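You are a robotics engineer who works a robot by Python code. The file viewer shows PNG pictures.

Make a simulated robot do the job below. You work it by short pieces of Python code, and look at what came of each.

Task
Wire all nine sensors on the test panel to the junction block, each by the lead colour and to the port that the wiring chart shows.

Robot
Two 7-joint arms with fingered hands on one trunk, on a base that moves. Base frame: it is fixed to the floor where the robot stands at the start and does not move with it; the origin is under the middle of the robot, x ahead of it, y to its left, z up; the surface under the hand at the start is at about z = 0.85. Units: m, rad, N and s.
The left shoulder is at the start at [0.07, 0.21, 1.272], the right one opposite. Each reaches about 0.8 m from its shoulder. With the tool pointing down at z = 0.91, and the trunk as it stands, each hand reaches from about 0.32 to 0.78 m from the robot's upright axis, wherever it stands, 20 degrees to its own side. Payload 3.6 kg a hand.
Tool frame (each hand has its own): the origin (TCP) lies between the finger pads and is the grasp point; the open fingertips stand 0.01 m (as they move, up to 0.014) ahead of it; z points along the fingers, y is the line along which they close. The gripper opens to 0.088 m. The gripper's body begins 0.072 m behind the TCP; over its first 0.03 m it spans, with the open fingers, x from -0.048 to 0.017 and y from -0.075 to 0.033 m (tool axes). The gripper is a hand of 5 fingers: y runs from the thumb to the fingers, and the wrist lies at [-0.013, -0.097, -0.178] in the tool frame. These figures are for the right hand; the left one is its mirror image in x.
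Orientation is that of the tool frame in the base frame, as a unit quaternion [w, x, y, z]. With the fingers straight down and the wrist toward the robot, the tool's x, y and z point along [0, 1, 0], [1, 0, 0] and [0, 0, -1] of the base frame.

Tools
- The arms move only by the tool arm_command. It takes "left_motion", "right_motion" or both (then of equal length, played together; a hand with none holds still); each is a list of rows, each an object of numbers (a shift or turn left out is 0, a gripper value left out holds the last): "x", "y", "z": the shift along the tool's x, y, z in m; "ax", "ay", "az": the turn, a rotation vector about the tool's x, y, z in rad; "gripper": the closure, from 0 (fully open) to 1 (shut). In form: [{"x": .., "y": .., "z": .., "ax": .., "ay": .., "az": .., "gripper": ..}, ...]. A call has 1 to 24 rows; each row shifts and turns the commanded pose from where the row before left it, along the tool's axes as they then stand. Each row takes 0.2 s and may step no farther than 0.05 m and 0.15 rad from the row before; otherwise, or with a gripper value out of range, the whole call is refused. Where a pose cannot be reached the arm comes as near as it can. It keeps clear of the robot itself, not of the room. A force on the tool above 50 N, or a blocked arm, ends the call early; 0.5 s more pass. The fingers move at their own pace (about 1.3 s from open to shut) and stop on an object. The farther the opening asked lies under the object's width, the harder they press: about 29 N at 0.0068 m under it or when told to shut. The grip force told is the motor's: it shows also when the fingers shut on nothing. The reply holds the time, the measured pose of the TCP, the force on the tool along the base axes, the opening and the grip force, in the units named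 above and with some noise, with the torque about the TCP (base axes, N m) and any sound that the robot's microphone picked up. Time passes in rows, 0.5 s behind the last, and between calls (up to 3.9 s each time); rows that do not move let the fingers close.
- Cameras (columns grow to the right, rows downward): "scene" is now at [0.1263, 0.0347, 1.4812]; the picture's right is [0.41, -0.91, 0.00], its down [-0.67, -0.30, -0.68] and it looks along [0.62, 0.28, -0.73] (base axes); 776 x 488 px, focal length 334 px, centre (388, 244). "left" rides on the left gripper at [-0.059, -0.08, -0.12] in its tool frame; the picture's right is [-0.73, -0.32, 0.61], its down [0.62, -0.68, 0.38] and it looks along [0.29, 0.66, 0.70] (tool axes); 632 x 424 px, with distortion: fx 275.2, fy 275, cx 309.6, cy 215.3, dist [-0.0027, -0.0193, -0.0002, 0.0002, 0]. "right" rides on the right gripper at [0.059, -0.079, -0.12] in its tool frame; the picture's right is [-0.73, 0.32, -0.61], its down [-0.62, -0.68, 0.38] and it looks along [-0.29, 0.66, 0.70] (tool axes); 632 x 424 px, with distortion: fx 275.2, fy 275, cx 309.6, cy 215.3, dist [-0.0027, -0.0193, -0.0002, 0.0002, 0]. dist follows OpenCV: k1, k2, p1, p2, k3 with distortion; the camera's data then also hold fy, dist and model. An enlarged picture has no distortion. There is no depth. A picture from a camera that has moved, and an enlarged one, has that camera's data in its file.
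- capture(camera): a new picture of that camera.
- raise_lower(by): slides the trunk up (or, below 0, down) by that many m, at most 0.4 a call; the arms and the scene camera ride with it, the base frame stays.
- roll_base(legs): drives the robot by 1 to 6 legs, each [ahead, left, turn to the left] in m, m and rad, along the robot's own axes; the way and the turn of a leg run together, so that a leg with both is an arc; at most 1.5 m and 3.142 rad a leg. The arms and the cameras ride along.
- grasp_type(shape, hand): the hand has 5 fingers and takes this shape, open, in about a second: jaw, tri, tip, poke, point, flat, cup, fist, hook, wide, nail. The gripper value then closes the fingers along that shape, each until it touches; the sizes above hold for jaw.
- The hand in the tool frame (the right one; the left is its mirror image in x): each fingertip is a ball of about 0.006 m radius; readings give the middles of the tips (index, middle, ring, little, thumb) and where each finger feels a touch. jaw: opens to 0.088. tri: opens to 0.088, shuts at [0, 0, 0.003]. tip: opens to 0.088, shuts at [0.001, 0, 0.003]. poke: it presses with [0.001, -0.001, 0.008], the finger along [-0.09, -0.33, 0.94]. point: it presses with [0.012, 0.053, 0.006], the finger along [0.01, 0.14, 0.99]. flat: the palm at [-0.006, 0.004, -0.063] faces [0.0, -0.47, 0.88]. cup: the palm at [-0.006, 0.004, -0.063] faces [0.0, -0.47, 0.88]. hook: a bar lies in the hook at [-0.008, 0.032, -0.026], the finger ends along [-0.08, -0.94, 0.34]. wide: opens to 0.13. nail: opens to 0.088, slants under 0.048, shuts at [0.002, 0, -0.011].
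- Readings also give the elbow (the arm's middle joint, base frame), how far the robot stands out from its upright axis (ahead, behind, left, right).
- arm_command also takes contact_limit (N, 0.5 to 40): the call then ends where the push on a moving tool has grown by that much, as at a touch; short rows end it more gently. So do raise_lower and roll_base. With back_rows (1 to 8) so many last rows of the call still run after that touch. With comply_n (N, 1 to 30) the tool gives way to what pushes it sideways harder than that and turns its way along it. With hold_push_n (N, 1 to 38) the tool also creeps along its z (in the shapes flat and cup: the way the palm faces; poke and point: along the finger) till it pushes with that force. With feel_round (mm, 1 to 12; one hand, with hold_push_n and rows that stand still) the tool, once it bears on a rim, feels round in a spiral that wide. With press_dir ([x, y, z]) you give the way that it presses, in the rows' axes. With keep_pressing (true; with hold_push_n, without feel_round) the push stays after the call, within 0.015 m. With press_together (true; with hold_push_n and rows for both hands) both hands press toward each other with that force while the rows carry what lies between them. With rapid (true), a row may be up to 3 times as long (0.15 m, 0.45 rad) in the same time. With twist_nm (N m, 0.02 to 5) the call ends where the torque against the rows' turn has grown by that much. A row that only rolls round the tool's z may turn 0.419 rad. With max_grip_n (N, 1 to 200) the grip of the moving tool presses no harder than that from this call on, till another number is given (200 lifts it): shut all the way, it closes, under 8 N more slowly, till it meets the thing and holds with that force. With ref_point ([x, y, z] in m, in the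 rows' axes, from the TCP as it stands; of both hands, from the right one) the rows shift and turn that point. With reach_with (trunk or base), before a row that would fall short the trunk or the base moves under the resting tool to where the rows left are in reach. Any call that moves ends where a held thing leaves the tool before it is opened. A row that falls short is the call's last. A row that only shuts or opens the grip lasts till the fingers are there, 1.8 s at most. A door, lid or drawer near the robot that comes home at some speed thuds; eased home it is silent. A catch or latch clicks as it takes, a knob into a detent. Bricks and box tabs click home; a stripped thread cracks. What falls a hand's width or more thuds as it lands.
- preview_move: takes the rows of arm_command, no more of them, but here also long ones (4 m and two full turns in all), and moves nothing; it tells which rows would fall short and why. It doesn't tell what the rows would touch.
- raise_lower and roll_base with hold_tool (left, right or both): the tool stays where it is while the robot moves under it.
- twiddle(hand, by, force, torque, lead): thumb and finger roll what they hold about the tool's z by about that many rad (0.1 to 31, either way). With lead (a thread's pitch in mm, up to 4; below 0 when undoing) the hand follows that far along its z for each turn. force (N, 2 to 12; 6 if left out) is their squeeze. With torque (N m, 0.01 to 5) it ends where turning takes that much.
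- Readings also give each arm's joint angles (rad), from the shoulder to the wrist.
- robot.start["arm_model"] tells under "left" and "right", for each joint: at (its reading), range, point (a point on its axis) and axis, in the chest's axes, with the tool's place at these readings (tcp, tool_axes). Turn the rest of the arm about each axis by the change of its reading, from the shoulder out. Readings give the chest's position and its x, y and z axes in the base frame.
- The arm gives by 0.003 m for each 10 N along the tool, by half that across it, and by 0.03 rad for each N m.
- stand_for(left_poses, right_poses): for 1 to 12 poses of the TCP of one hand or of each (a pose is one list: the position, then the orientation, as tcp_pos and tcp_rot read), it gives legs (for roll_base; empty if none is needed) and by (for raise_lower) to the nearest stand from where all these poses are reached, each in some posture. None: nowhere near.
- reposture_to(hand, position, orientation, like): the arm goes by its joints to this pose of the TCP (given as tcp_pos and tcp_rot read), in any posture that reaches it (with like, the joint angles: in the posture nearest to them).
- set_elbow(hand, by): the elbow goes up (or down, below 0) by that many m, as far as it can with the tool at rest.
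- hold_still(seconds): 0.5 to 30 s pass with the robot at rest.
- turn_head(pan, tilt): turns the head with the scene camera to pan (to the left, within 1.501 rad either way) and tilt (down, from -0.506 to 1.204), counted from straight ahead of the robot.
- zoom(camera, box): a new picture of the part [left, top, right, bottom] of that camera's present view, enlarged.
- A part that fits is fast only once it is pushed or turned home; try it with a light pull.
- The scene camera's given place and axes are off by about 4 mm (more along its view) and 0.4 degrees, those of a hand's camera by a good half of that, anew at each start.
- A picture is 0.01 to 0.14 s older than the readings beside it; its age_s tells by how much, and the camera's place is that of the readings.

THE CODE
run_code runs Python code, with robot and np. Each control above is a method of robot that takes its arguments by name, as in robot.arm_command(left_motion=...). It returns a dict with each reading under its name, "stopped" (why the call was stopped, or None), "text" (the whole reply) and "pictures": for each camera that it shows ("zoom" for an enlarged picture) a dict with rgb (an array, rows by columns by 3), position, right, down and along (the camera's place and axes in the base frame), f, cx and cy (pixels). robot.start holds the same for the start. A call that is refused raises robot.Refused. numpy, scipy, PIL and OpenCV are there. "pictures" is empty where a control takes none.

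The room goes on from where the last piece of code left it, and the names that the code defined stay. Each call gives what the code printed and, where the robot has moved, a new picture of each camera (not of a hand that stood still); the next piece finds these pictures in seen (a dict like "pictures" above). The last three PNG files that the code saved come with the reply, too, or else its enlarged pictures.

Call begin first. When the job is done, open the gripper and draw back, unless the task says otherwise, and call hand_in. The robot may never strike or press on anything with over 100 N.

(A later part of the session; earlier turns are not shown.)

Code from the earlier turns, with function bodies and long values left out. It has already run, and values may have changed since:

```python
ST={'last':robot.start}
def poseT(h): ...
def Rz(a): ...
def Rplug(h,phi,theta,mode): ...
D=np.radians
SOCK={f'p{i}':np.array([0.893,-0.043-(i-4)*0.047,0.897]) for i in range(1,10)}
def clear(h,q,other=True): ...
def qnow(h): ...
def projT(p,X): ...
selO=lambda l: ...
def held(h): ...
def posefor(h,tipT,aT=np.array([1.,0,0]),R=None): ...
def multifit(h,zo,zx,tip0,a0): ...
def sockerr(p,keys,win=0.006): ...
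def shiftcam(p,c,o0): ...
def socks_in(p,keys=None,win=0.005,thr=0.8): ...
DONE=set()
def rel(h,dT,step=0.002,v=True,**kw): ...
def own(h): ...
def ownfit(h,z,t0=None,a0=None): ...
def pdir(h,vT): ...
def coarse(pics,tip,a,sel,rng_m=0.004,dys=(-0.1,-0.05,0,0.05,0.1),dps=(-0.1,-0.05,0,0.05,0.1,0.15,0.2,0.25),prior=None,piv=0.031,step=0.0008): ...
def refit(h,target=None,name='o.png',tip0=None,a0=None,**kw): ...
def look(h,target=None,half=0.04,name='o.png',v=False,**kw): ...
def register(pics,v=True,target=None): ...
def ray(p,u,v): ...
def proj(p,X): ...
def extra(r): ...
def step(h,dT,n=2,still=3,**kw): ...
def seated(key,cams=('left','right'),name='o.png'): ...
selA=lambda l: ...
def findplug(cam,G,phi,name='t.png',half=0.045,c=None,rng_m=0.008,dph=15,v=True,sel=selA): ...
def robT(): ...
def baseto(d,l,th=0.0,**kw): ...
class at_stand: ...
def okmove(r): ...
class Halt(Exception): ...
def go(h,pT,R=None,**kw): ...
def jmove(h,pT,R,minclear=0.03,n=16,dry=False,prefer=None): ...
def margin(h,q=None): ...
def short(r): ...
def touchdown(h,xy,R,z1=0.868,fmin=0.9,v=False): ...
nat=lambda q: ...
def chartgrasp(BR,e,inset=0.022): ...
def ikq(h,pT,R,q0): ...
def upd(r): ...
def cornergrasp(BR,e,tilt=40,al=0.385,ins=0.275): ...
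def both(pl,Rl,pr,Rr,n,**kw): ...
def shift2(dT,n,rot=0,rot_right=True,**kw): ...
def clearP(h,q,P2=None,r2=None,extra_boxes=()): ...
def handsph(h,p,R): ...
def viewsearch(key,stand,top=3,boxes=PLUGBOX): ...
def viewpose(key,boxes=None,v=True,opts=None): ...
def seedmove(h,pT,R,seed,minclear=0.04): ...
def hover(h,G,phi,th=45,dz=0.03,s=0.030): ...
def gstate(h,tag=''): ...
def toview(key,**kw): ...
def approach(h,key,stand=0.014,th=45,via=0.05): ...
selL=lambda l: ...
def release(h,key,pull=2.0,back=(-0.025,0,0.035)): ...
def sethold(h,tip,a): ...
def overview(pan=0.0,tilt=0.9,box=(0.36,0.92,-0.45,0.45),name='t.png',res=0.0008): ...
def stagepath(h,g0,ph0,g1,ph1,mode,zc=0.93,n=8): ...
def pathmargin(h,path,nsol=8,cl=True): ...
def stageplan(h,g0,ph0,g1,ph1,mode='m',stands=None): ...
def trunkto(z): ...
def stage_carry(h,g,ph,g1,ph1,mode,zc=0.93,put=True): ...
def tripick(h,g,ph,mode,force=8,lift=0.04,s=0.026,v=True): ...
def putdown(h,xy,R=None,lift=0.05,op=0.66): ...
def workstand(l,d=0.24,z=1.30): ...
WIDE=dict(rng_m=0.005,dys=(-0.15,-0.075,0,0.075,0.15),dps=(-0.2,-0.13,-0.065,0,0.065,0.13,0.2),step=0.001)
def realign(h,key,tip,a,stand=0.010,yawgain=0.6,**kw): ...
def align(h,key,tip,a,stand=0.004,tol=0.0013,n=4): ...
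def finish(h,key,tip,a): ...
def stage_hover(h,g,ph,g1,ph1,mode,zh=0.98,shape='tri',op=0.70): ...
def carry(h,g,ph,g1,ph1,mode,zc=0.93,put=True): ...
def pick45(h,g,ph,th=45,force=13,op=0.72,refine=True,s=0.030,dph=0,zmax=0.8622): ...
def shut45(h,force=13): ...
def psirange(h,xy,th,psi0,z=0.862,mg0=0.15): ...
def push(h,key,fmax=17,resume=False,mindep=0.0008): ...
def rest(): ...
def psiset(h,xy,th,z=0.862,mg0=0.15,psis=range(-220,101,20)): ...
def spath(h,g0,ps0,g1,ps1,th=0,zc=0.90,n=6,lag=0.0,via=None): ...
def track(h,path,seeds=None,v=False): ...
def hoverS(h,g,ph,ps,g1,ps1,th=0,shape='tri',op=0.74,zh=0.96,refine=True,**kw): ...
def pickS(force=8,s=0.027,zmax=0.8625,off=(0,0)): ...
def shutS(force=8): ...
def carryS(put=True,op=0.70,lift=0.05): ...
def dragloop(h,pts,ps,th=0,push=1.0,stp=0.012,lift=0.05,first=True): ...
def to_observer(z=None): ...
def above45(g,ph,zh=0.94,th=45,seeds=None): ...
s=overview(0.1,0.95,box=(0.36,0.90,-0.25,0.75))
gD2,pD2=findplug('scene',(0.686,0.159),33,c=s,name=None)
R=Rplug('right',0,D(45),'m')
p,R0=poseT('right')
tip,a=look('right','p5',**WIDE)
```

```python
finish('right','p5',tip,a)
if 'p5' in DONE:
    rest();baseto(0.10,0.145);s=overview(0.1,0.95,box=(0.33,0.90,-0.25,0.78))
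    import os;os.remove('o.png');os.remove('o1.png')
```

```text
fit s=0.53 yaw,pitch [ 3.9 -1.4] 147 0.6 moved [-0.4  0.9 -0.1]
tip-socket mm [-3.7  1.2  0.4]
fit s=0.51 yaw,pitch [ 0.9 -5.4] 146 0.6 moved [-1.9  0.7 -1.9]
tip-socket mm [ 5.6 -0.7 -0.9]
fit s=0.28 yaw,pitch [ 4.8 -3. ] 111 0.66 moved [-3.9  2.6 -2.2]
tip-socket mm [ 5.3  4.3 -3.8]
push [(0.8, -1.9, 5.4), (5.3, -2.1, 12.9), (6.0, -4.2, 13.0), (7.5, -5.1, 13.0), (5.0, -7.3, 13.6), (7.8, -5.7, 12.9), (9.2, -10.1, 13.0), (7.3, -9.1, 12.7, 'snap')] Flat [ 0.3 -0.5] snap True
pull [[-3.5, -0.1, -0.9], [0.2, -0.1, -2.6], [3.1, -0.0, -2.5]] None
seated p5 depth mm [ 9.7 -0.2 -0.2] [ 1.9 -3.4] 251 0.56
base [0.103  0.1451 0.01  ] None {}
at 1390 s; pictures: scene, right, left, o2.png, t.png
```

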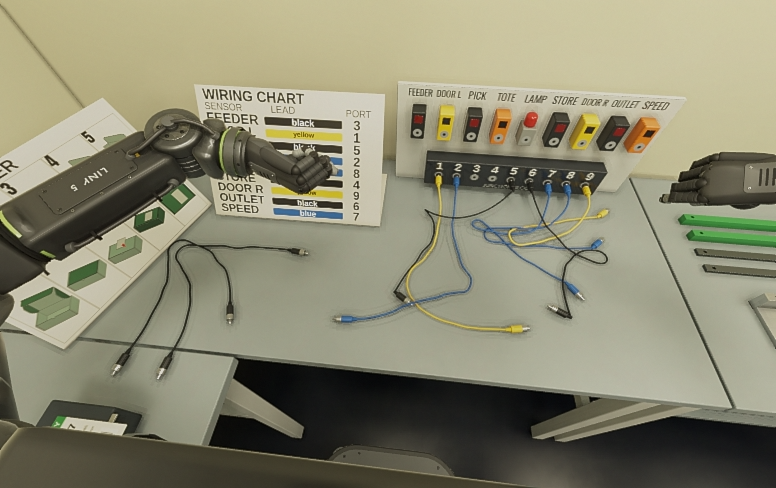

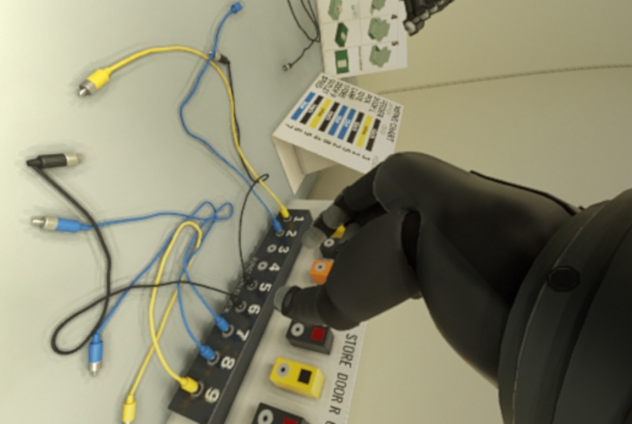

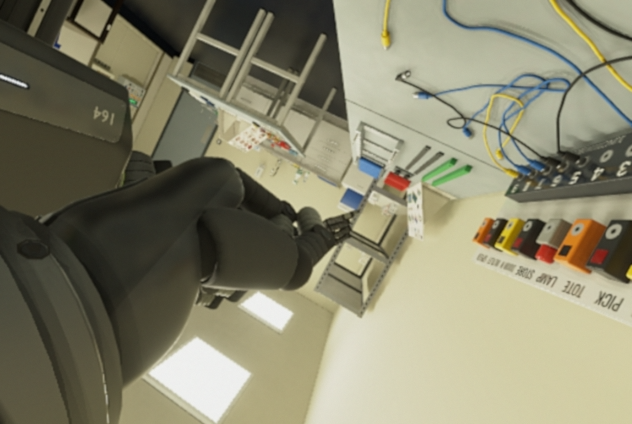

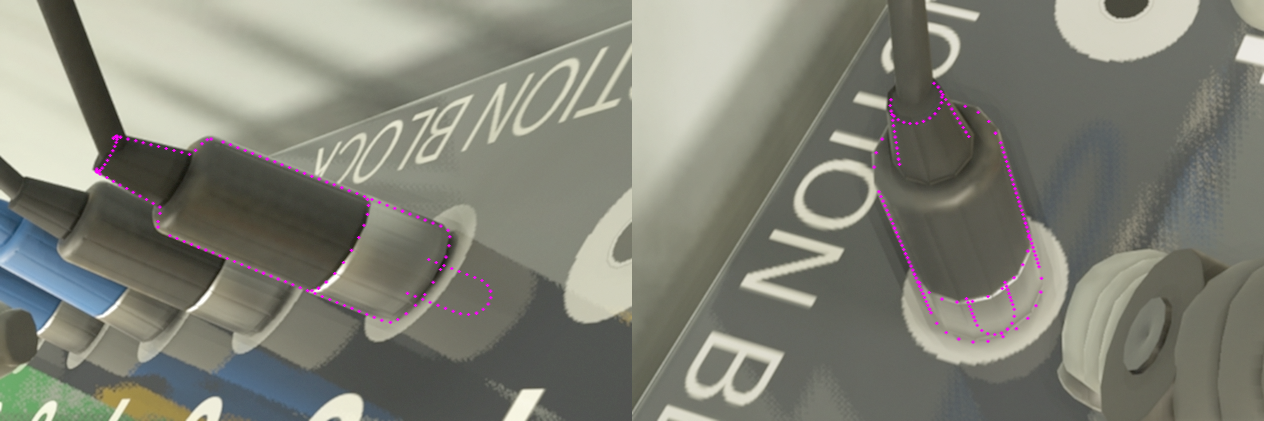

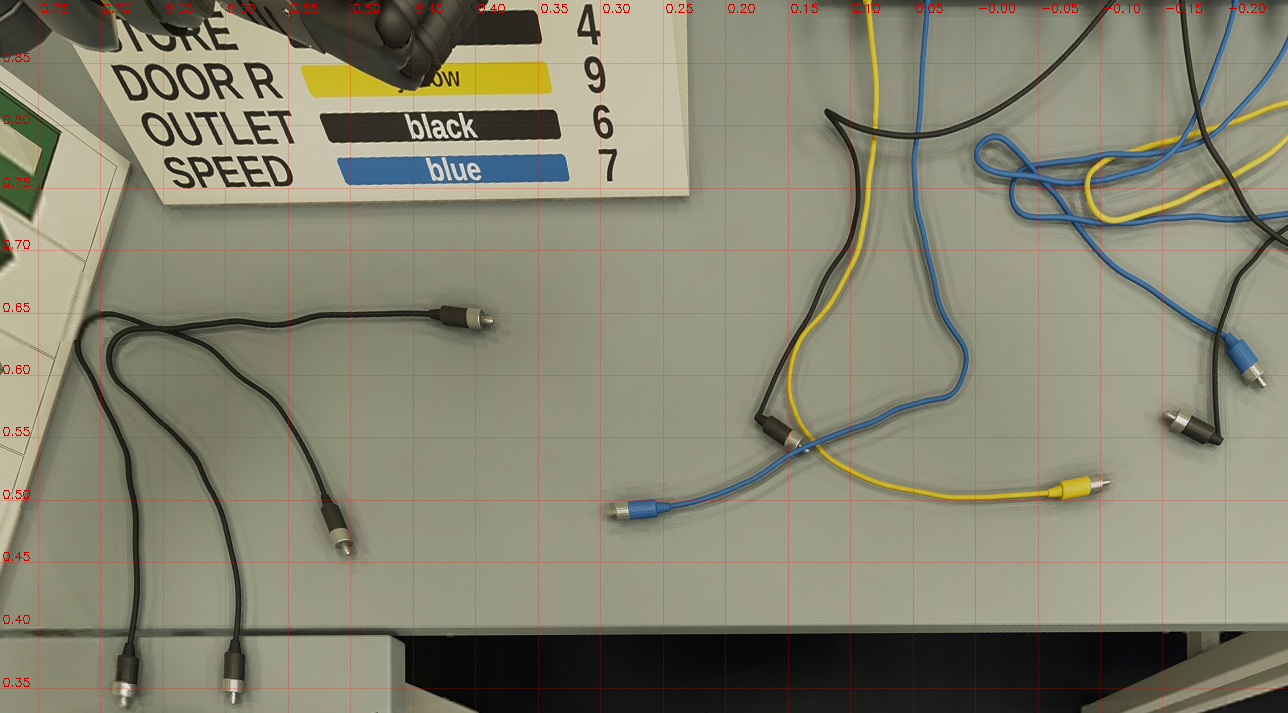

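```python
gB2,pB2=findplug('scene',(0.646,0.414),-96,c=s,name=None)
for st in [(0.10,-0.08,1.37),(0.15,-0.08,1.37),(0.10,-0.08,1.33),(0.10,0.0,1.35)]:
    with at_stand(*st):
        for ps1 in (100,115): print(st,ps1,track('left',spath('left',gB2,pB2+180,(0.635,-0.05),ps1,zc=0.915))[:3])
```

```text
plug scene [0.6451 0.4132 0.857 ] -96.0 score 0.53 157 0.75
(0.1, -0.08, 1.37) 100 (0.14, array([ 0.51,  0.8 , -0.52,  0.8 ,  1.37, -0.65, -0.62]), (0.036, 'table'))
(0.1, -0.08, 1.37) 115 (0.05, array([ 0.51,  0.8 , -0.52,  0.8 ,  1.37, -0.65, -0.62]), (0.036, 'table'))
(0.15, -0.08, 1.37) 100 (0.12, array([ 0.18,  0.77, -0.1 ,  1.09,  1.13, -0.76, -0.55]), (0.036, 'table'))
(0.15, -0.08, 1.37) 115 (0.09, array([ 0.18,  0.77, -0.1 ,  1.09,  1.13, -0.76, -0.55]), (0.036, 'table'))
(0.1, -0.08, 1.33) 100 (0.07, array([ 0.47,  0.9 , -0.52,  0.99,  1.31, -0.7 , -0.44]), (0.036, 'table'))
(0.1, -0.08, 1.33) 115 (-0.01, array([ 1.25,  1.03, -2.07,  0.99, -0.62,  0.25,  2.36]), (0.036, 'table'))
(0.1, 0.0, 1.35) 100 (0.11, array([ 0.98,  1.04, -1.63,  1.21,  1.24, -0.3 ,  0.32]), (0.036, 'table'))
(0.1, 0.0, 1.35) 115 (0.02, array([ 0.98,  1.04, -1.63,  1.21,  1.24, -0.3 ,  0.32]), (0.036, 'table'))
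at 1390 s; pictures: 1617_zoom.png
```

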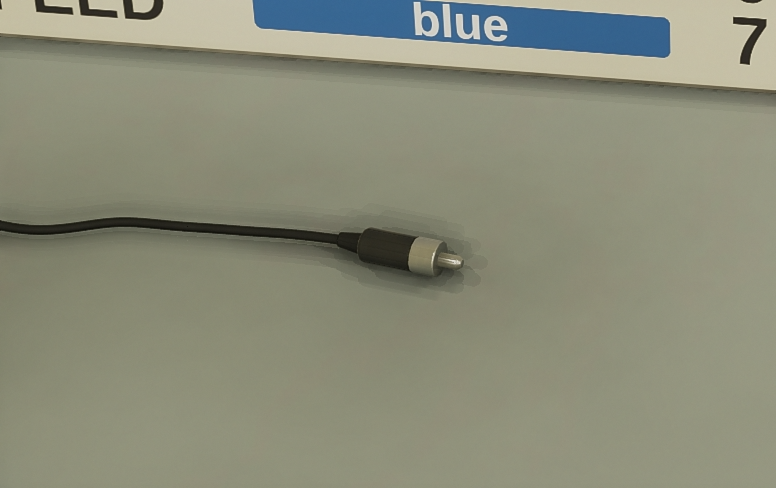

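```python
trunkto(1.37);baseto(0.10,-0.08)
hoverS('left',gB2,pB2,pB2+180,(0.635,-0.04),98,op=0.76,shape='tri',zc=0.915)
pickS(s=0.024);carryS()
p,R=poseT('left');go('left',p+[0.0,0.04,0.03],R);go('left',[0.62,0.25,1.02],Rplug('left',D(30),0,'m'))
s=overview(0.3,0.95,box=(0.33,0.90,-0.25,0.78))
```

```text
trunk 1.3709 None
base [ 0.095  -0.0789  0.007 ] None {}
plan 0.18 [ 0.52  0.78 -0.52  0.77  1.38 -0.64 -0.64] (0.036, 'table')
seedmove left [ 0.49  0.96 -0.56  1.08  1.3  -0.72 -0.34] 0.0 0.69 (0.096, 'chart')
  -> [ 0.47  0.96 -0.54  1.1   1.28 -0.72 -0.34] None
[ 0.5   0.81 -0.53  0.84  1.35 -0.64 -0.57]
plug left [0.645  0.4133 0.857 ] -97.0 score 0.43 142 0.77
down [0.6442 0.4046 0.8593] [-0.1 -2.8] [None, None, None, None, [-0.0028, -0.0205, 0.0101]]
shut z 0.8603 w 0.0099 g 8.0 tips [-0.0068, 0.0112, 0.0037] [0.0, -0.01, 0.0023] touch [-0.0073, 0.0066, 0.003] [-0.0009, -0.0084, 0.0044]
lift z 0.8691 w 0.0099 g 8.3 tips [-0.0068, 0.0112, 0.0037] [0.0, -0.01, 0.0023] touch [-0.0071, 0.0071, 0.0026] [-0.0005, -0.0068, 0.0032]
carried [ 0.41  0.1  -0.75  1.41 -0.15 -1.23  0.91] 0.0096
put at [ 0.635 -0.039  0.86 ]
at 1438 s; pictures: scene, right, left, t.png
```

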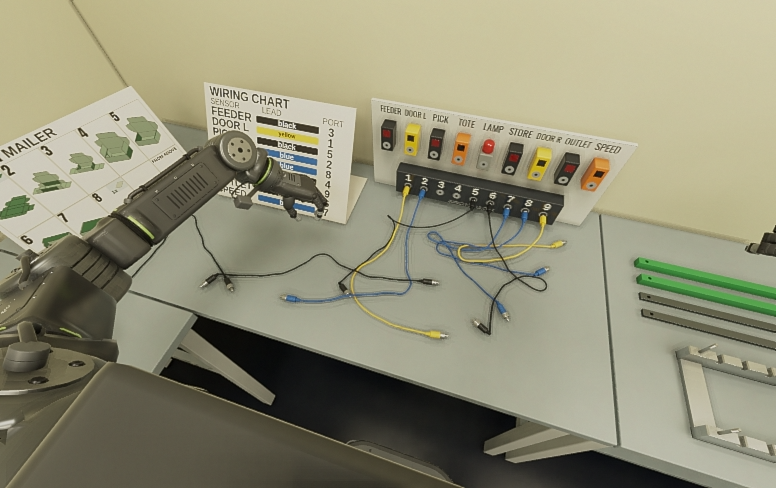

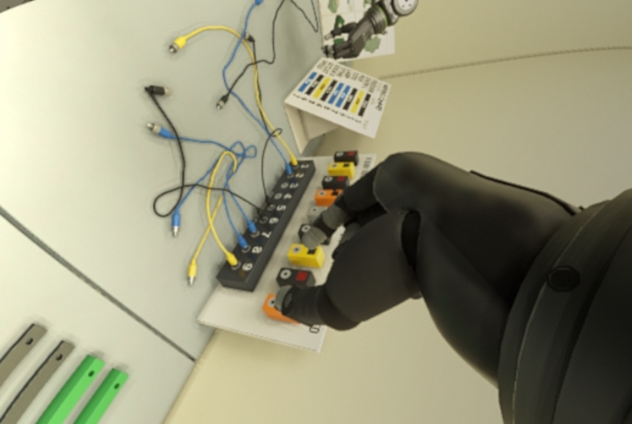

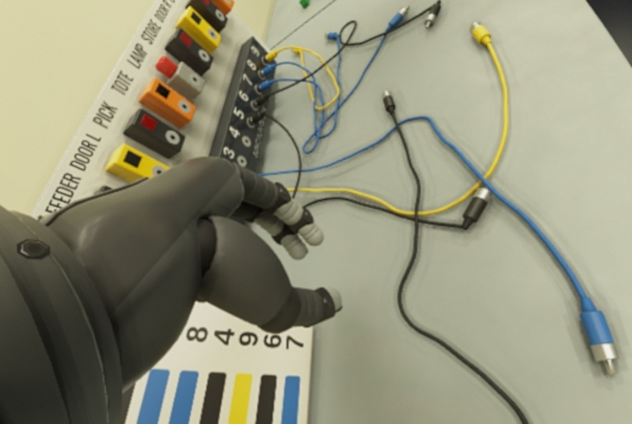

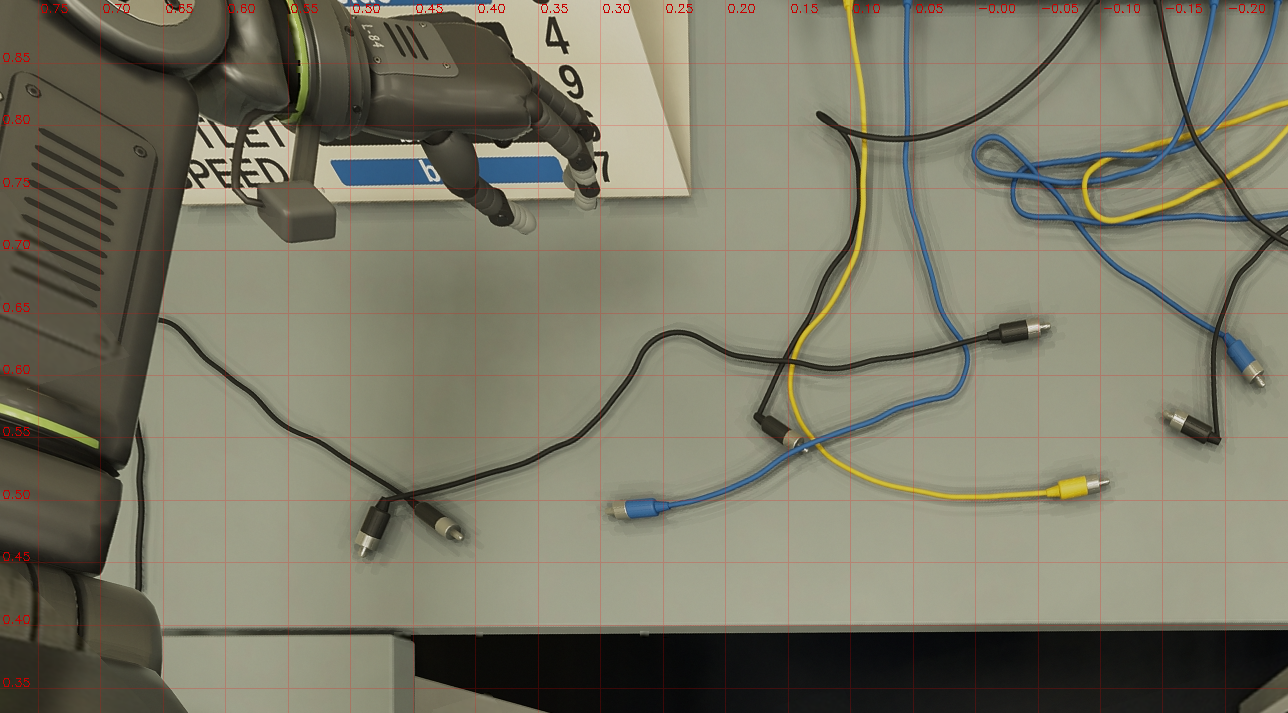

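```python
gB2,pB2=findplug('scene',(0.635,-0.03),-80,c=s,name=None)
to_observer();trunkto(1.34);baseto(0.17,0.145)
above45(gB2,pB2,zh=0.92);pick45('right',gB2,pB2);print(qnow('right').round(2))
```

```text
plug scene [ 0.6333 -0.0312  0.857 ] -79.5 score 0.5 158 0.83
seedmove left [ 0.78  1.2  -0.87  1.87 -0.46  0.96 -0.27] 0.0 0.45 (0.132, 'chart')
  -> [ 0.81  1.22 -0.92  1.88 -0.44  0.94 -0.29] None
trunk 1.3388 None
base [0.1731 0.149  0.005 ] None {}
pick plan 0.15 [-0.04  0.06 -0.46  1.81 -0.82 -1.26  0.08] (0.024, 'table')
seedmove right [-0.09 -0.07 -0.35  1.81 -0.89 -1.15 -0.03] 0.0 0.26 (0.074, 'table')
  -> [-0.07  0.02 -0.42  1.82 -0.84 -1.22  0.04] None
[-0.07  0.02 -0.42  1.82 -0.84 -1.22  0.04] (0.082, 'table')
plug right [ 0.6335 -0.0305  0.857 ] -80.5 score 0.58 161 0.74
down [ 0.6334 -0.0274  0.8583] [0.2 1. ] [[0.003, 0.0154, 0.0099], [0.0035, -0.0181, 0.0089]]
shut z 0.8597 w 0.0129 g 13.4 tips [0.0011, 0.0095, 0.0029] [0.0002, -0.0095, 0.0003] touch [0.0022, 0.0092, 0.005] [-0.0006, -0.0063, 0.0008]
lift z 0.87 w 0.0107 g 5.6 tips [0.0002, 0.0108, 0.0042] [0.0005, -0.0109, 0.0024] touch [0.0021, 0.0075, 0.0047] [-0.0002, -0.0069, 0.0025]
[-0.04  0.06 -0.47  1.65 -0.86 -1.16  0.22]
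at 1465 s; pictures: scene, right, left, t.png
```

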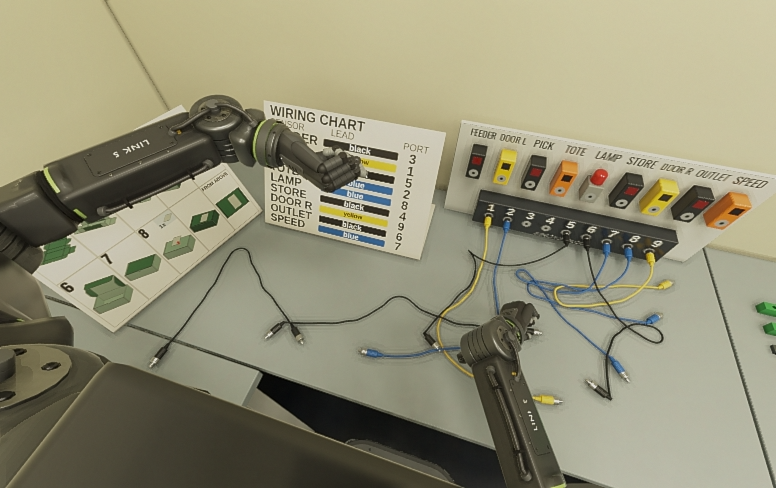

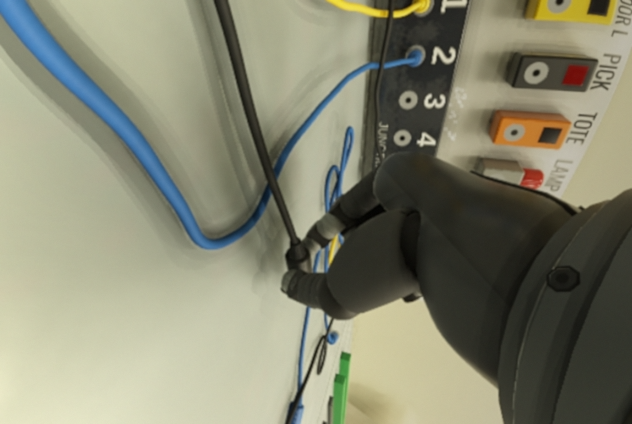

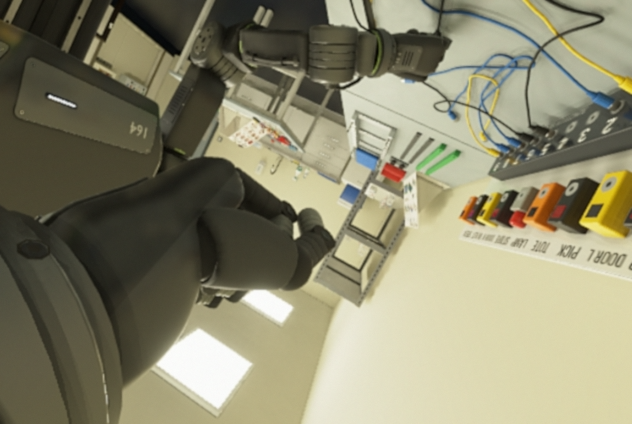

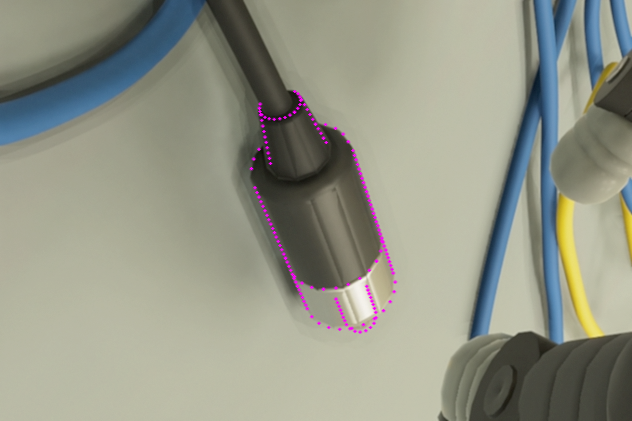

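```python
def standhold(d,l,z):
    c=robT();v=Rz(-c[2])@np.array([d-c[0],l-c[1],0])
    if np.hypot(v[0],v[1])>0.015: r=upd(robot.roll_base(legs=[[float(v[0]),float(v[1]),0.0]],hold_tool='right'));print('base',robT(),r['stopped'])
    dz=z-ST['last']['chest position'][2]
    if abs(dz)>0.012: r=upd(robot.raise_lower(by=float(dz),hold_tool='right'));print('trunk',r['chest position'][2],r['stopped'])
def fromabove(key,up=0.05,via=0.03,stand=0.016,th=45):
    p,R=posefor('right',SOCK[key]-[via,0,0],R=Rplug('right',0,D(th),'m'))
    go('right',p+[-0.02,0,up],R,step=0.014,astep=0.07);go('right',p,R,step=0.008)
    p,R=posefor('right',SOCK[key]-[stand,0,0]);go('right',p,R,step=0.006,contact_limit=4);gstate('right','at '+key);print(qnow('right').round(2),clear('right',qnow('right')))
p,R0=poseT('right');go('right',[p[0],p[1],0.90],R0,step=0.01)
go('right',[0.68,-0.04,0.95],Rplug('right',0,D(45),'m'),step=0.012,astep=0.08);gstate('right')
standhold(0.22,0.13,1.30)
fromabove('p4');toview('p4')
upd(robot.hold_still(seconds=1.0));tip,a=look('right','p4',**WIDE)
```

```text
z 0.9508 w 0.0115 g 6.2 tips [-0.0002, 0.0113, 0.0034] [-0.0002, -0.0112, 0.0023] touch [0.0017, 0.0065, 0.0036] [0.0001, -0.0055, 0.0013]
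base [0.2162 0.1297 0.002 ] None
trunk 1.3026 None
at p4 z 0.9054 w 0.0124 g 5.1 tips [0.0015, 0.0098, 0.0035] [0.0014, -0.0115, 0.0026] touch [0.0014, 0.0063, 0.0023] [0.0, -0.0069, 0.0021]
[ 0.82  0.72 -1.19  1.28  1.74 -0.39 -1.81] (0.046, 'block')
view p4 (0.14, 0.23, 0.07) (480, 180) 120 [0.807 0.047 1.023] [ 0.7  0.3 -1.1  1.3 -0.8  0.5 -0.1] 0.72 (0.047, 'chart')
fit s=0.50 yaw,pitch [-4.2  4.3] 152 0.7 moved [ 1.4 -2.9  0.4]
tip-socket mm [-14.4  -3.3   0.5]
at 1484 s; pictures: scene, right, left, o.png
```

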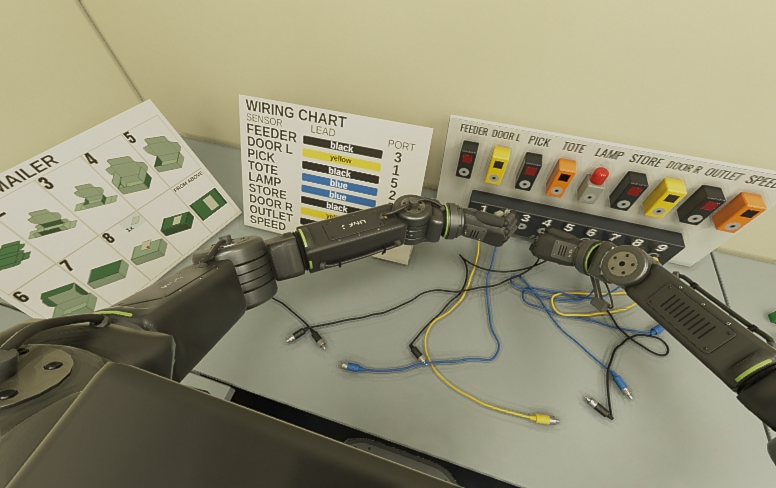

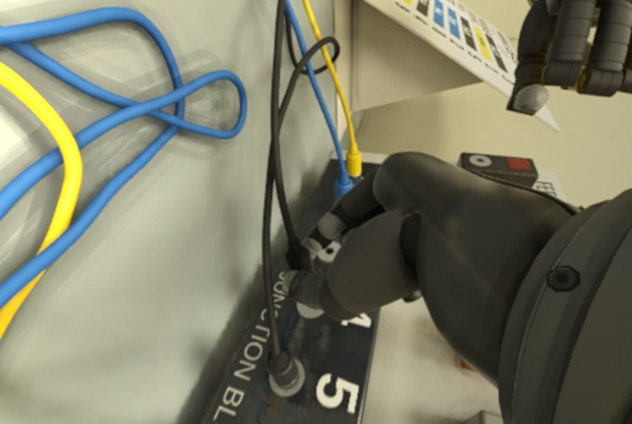

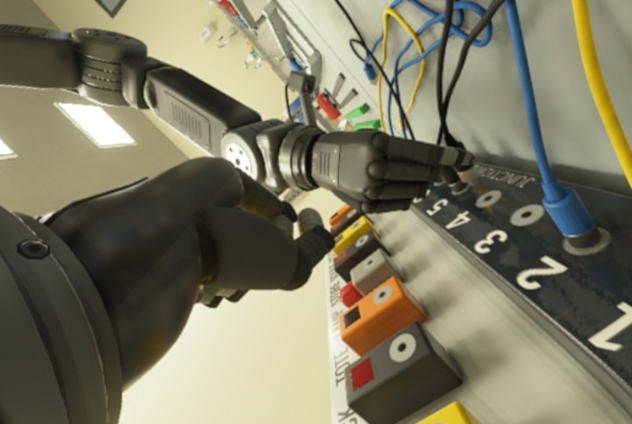

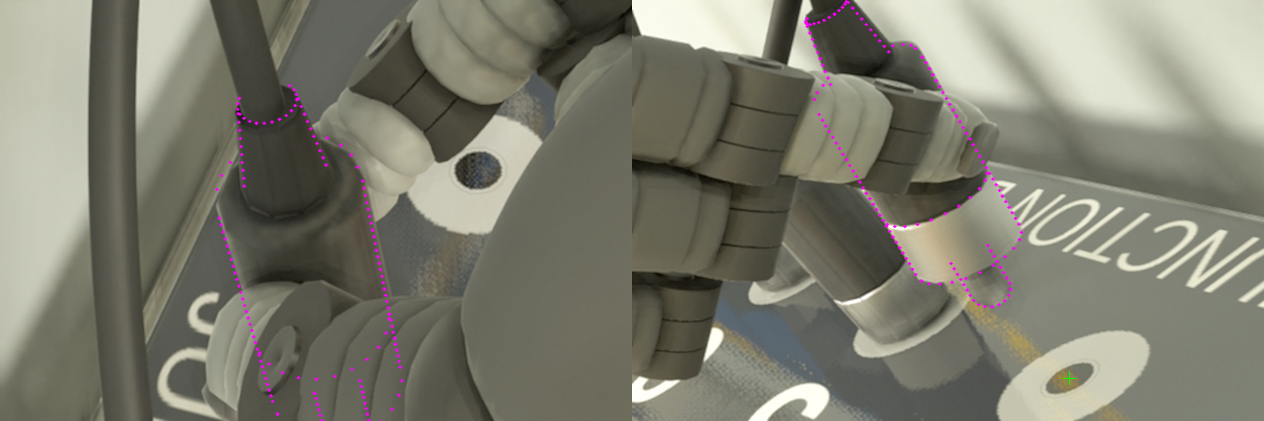

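```python
finish('right','p4',tip,a)
if 'p4' in DONE:
    rest();baseto(0.10,0.145);s=overview(0.1,0.95,box=(0.33,0.90,-0.25,0.78))
    os.remove('o.png');os.remove('o1.png')
```

```text
fit s=0.51 yaw,pitch [-1.9  1.6] 143 0.69 moved [-0.   1.2 -0.8]
tip-socket mm [-2.7  0.9  0.8]
fit s=0.41 yaw,pitch [-0.3  1.3] 140 0.75 moved [-3.8 -2.2 -0.6]
tip-socket mm [ 4.2 -0.1  0. ]
fit s=0.45 yaw,pitch [-0.6 -1.6] 140 0.63 moved [-1.   1.2 -1.6]
tip-socket mm [5.8 0.4 0.3]
fit s=0.49 yaw,pitch [-2.2 -1. ] 140 0.68 moved [ 0.4 -2.   1.2]
tip-socket mm [6.1 0.  0.1]
push [(3.9, -1.0, 6.0), (3.5, -2.5, 13.2), (5.1, -3.7, 12.8), (8.0, -5.6, 13.2), (3.3, -7.5, 13.2), (5.9, -9.6, 13.0), (6.9, -11.2, 12.5), (5.7, -12.3, 13.1), (8.6, -8.8, 12.6, 'snap')] Flat [ 1. -0.] snap True
pull [[-3.9, 1.0, 0.6], [1.8, 0.7, 0.1], [4.8, 0.4, 0.7]] None
seated p4 depth mm [ 8.8 -0.7  0.1] [-0.4  1. ] 251 0.69
base [0.1026 0.1483 0.003 ] None {}
at 1519 s; pictures: scene, right, left, o2.png, t.png
```

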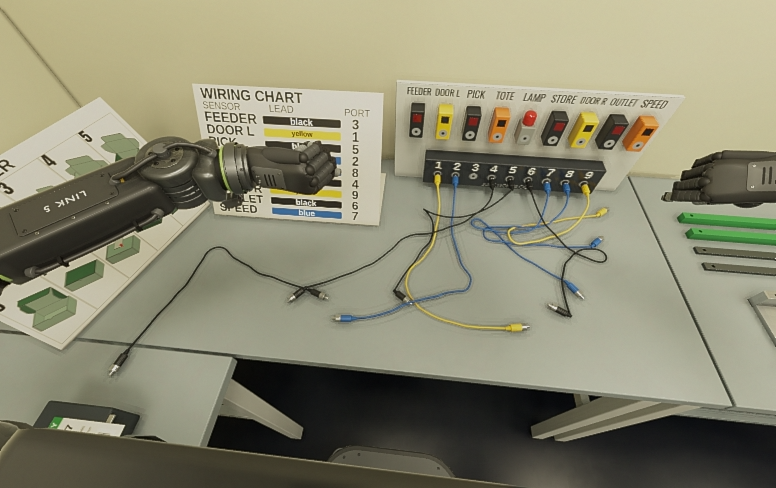

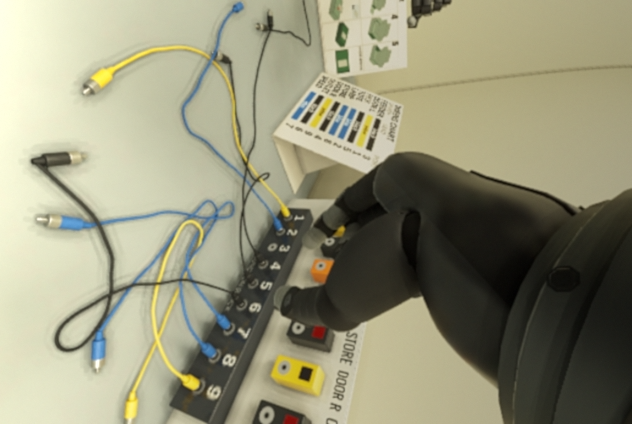

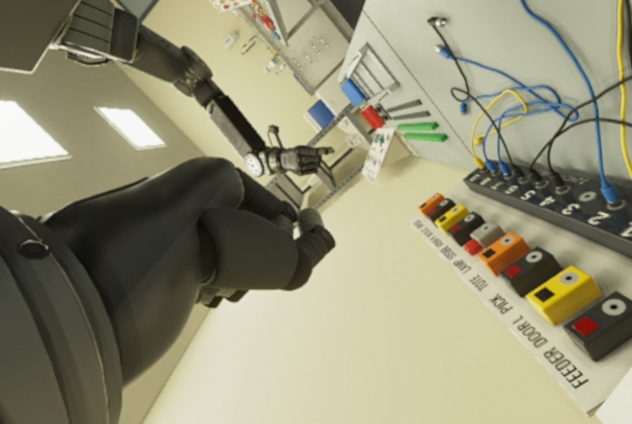

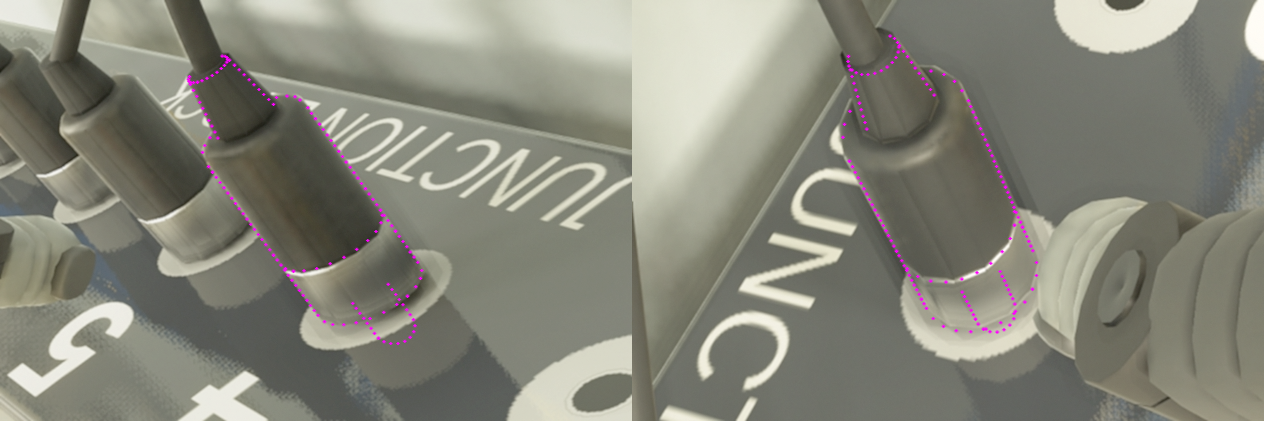

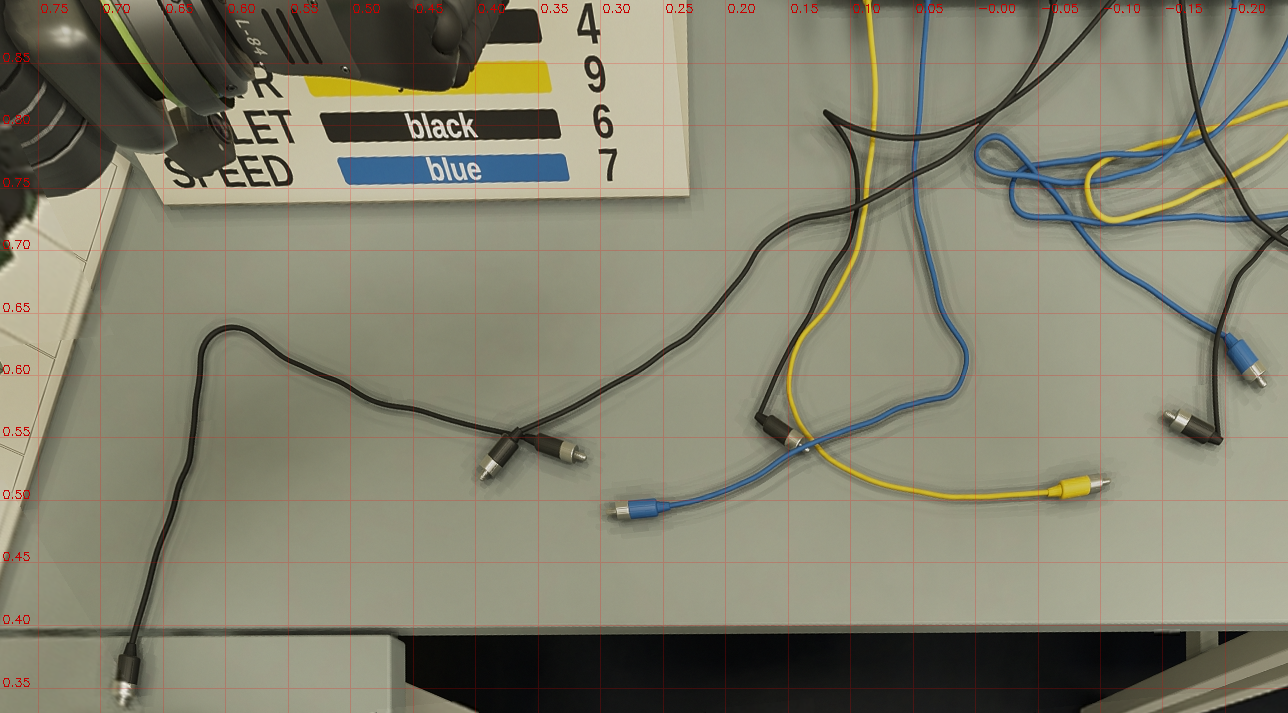

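```python
gB1,pB1=findplug('scene',(0.537,0.378),140,c=s,name='t1.png')
gA2,pA2=findplug('scene',(0.543,0.34),-108,c=s,name=None)
for st in [(0.05,-0.08,1.37),(0.10,-0.08,1.37),(0.10,0.0,1.37)]:
    with at_stand(*st): print(st,track('left',spath('left',gB1,pB1,(0.58,-0.05),0,zc=0.915))[:3])
```

```text
plug scene [0.5376 0.3773 0.857 ] 139.4 score 0.4 147 0.65
plug scene [0.542  0.3384 0.857 ] -108.6 score 0.52 156 0.76
(0.05, -0.08, 1.37) (0.38, array([ 0.5 ,  1.01, -1.03,  1.41,  0.37, -0.99,  1.61]), (0.036, 'table'))
(0.1, -0.08, 1.37) (0.36, array([ 0.33,  1.12, -0.96,  1.6 ,  0.31, -1.01,  1.72]), (0.036, 'table'))
(0.1, 0.0, 1.37) (0.17, array([-0.05,  0.09,  0.24,  1.72, -0.29, -1.18,  0.7 ]), (0.036, 'table'))
at 1519 s; pictures: t1.png
```

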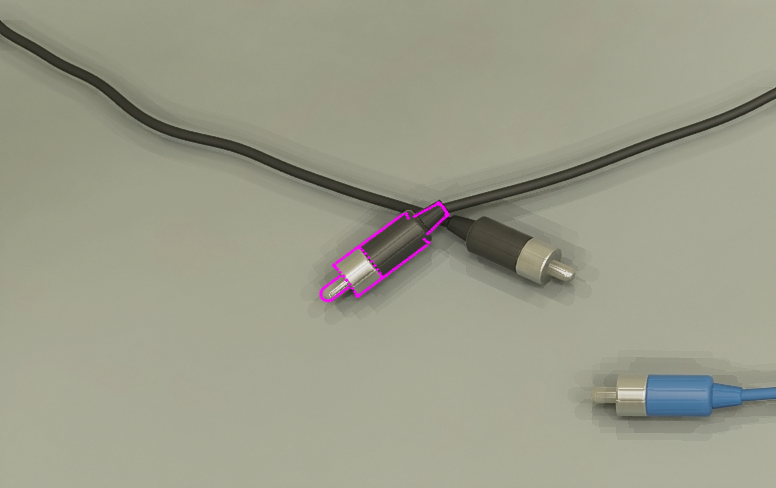

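```python
trunkto(1.37);baseto(0.09,-0.08)
hoverS('left',gB1,pB1,pB1,(0.58,-0.05),0,op=0.77,shape='tri',zc=0.915)
pickS(s=0.022);carryS()
p,R=poseT('left');go('left',p+[0.0,0.04,0.03],R);go('left',[0.60,0.45,1.05],Rplug('left',D(50),0,'m'))
s=overview(0.1,0.95,box=(0.33,0.90,-0.35,0.70))
```

```text
trunk 1.3736 None
base [ 0.0886 -0.0803  0.008 ] None {}
plan 0.38 [ 0.36  1.09 -0.97  1.54  0.32 -0.99  1.68] (0.036, 'table')
seedmove left [ 0.43  1.24 -0.97  1.74  0.43 -1.1   1.66] 0.0 0.31 (0.134, 'table')
  -> [ 0.38  1.23 -0.9   1.76  0.42 -1.12  1.65] None
[ 0.36  1.09 -0.96  1.56  0.31 -1.01  1.69]
plug left [0.5381 0.3769 0.857 ] 141.5 score 0.31 116 0.74
down [0.5302 0.3837 0.8597] [-1.7  1.8] [[-0.0088, 0.0169, 0.0096], None, None, None, [-0.0028, -0.0202, 0.0091]]
shut z 0.8598 w 0.0086 g 7.9 tips [-0.0077, 0.009, 0.0023] [-0.0001, -0.0116, 0.003] touch [-0.0081, 0.005, 0.0032] [0.0, -0.009, 0.0043]
lift z 0.8701 w 0.0086 g 7.8 tips [-0.0077, 0.009, 0.0023] [-0.0001, -0.0116, 0.003] touch [-0.0082, 0.0056, 0.0029] [0.0004, -0.0078, 0.0037]
carried [ 0.99  0.44 -1.56  1.23  1.74 -0.76 -1.04] 0.0079
put at [ 0.581 -0.05   0.86 ]
at 1564 s; pictures: scene, right, left, t.png
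```

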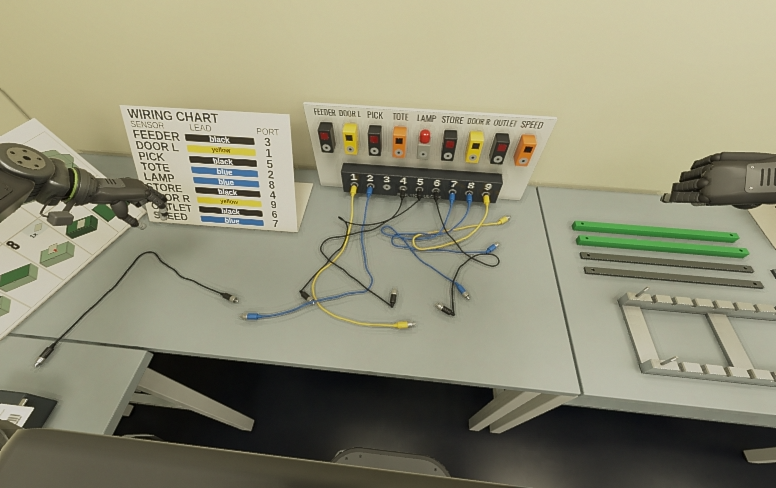

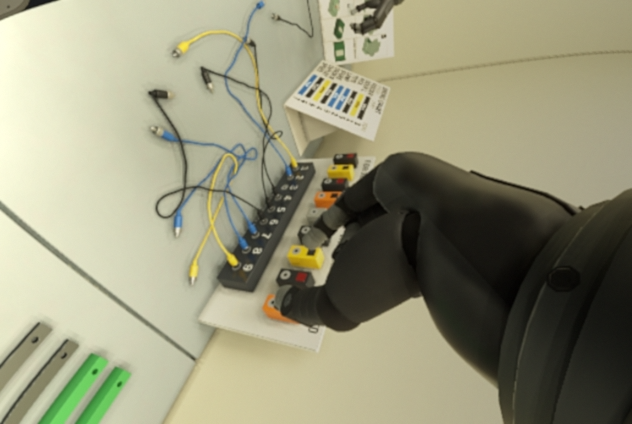

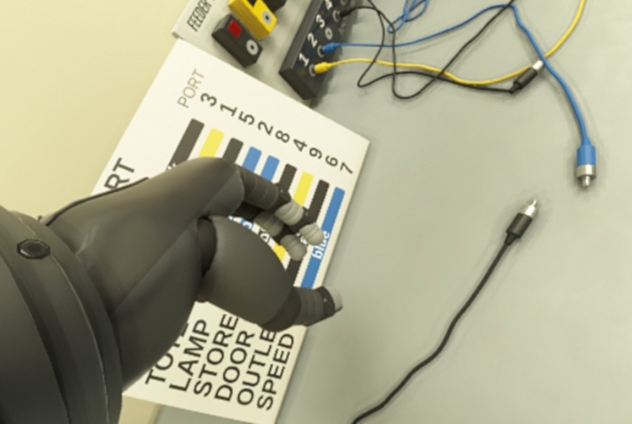

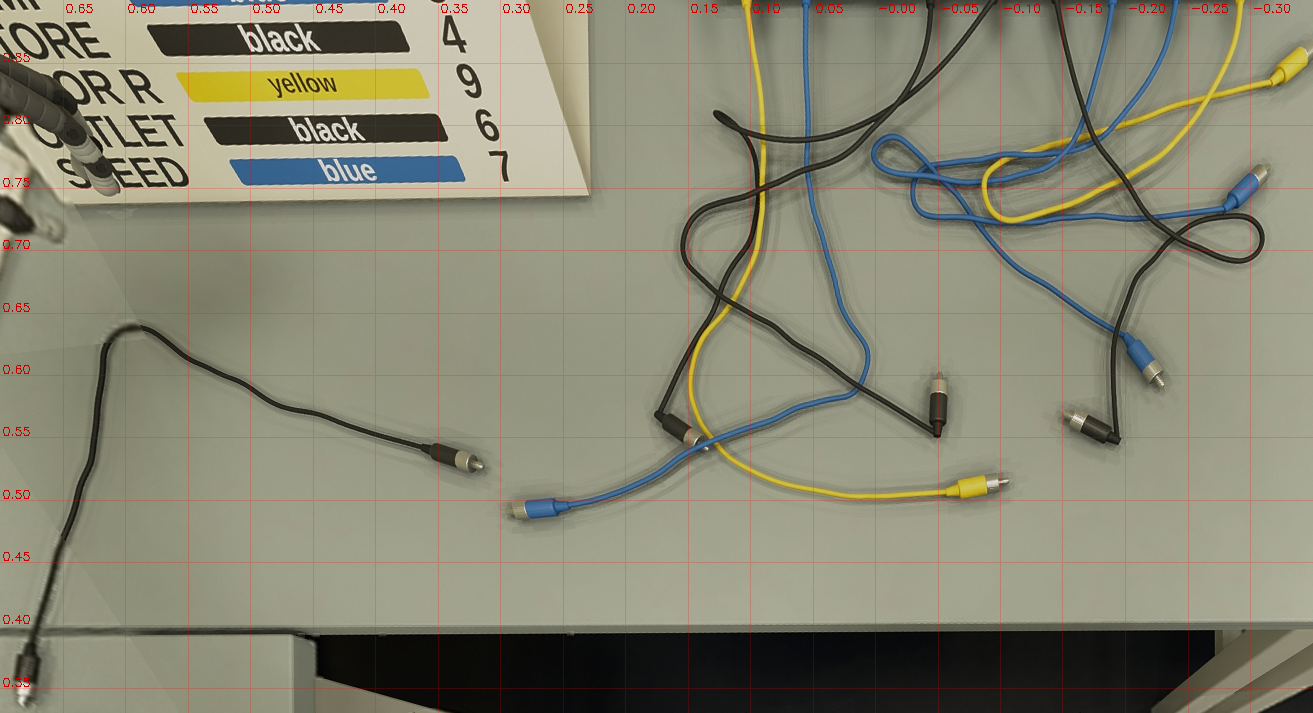

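```python
gA2,pA2=findplug('scene',(0.535,0.34),-110,c=s,name=None)
hoverS('left',gA2,pA2,pA2+180,(0.665,-0.035),98,op=0.76,shape='tri',zc=0.915,via=(0.68,0.25))
pickS(s=0.024);carryS()
p,R=poseT('left');go('left',p+[0.0,0.04,0.03],R);go('left',[0.62,0.25,1.02],Rplug('left',D(30),0,'m'))
to_observer();trunkto(1.34);baseto(0.19,0.145)
s=overview(0.0,0.95,box=(0.36,0.90,-0.35,0.60))
```

```text
plug scene [0.5342 0.3398 0.857 ] -107.7 score 0.54 155 0.88
plan 0.3 [ 1.15  1.2  -2.1   1.43  0.18  0.01  1.32] (0.036, 'table')
seedmove left [ 1.75  1.25 -2.57  1.64  0.64 -0.03  0.96] 0.0512 0.0 (0.156, 'chart')
Traceback (most recent call last):
  File "code173", line 2, in <module>
    hoverS('left',gA2,pA2,pA2+180,(0.665,-0.035),98,op=0.76,shape='tri',zc=0.915,via=(0.68,0.25))
    ~~~~~~^^^^^^^^^^^^^^^^^^^^^^^^^^^^^^^^^^^^^^^^^^^^^^^^^^^^^^^^^^^^^^^^^^^^^^^^^^^^^^^^^^^^^^^
  File "code141", line 6, in hoverS
    seedmove(h,np.r_[g,zh],path[0][1],q0,minclear=0.03)
    ~~~~~~~~^^^^^^^^^^^^^^^^^^^^^^^^^^^^^^^^^^^^^^^^^^^
  File "code82", line 5, in seedmove
    if e>0.002 or pc[0]<minclear: raise Halt('seedmove')
                                  ^^^^^^^^^^^^^^^^^^^^^^
Halt: seedmove
at 1565 s; pictures: scene, 1797_zoom.png
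```

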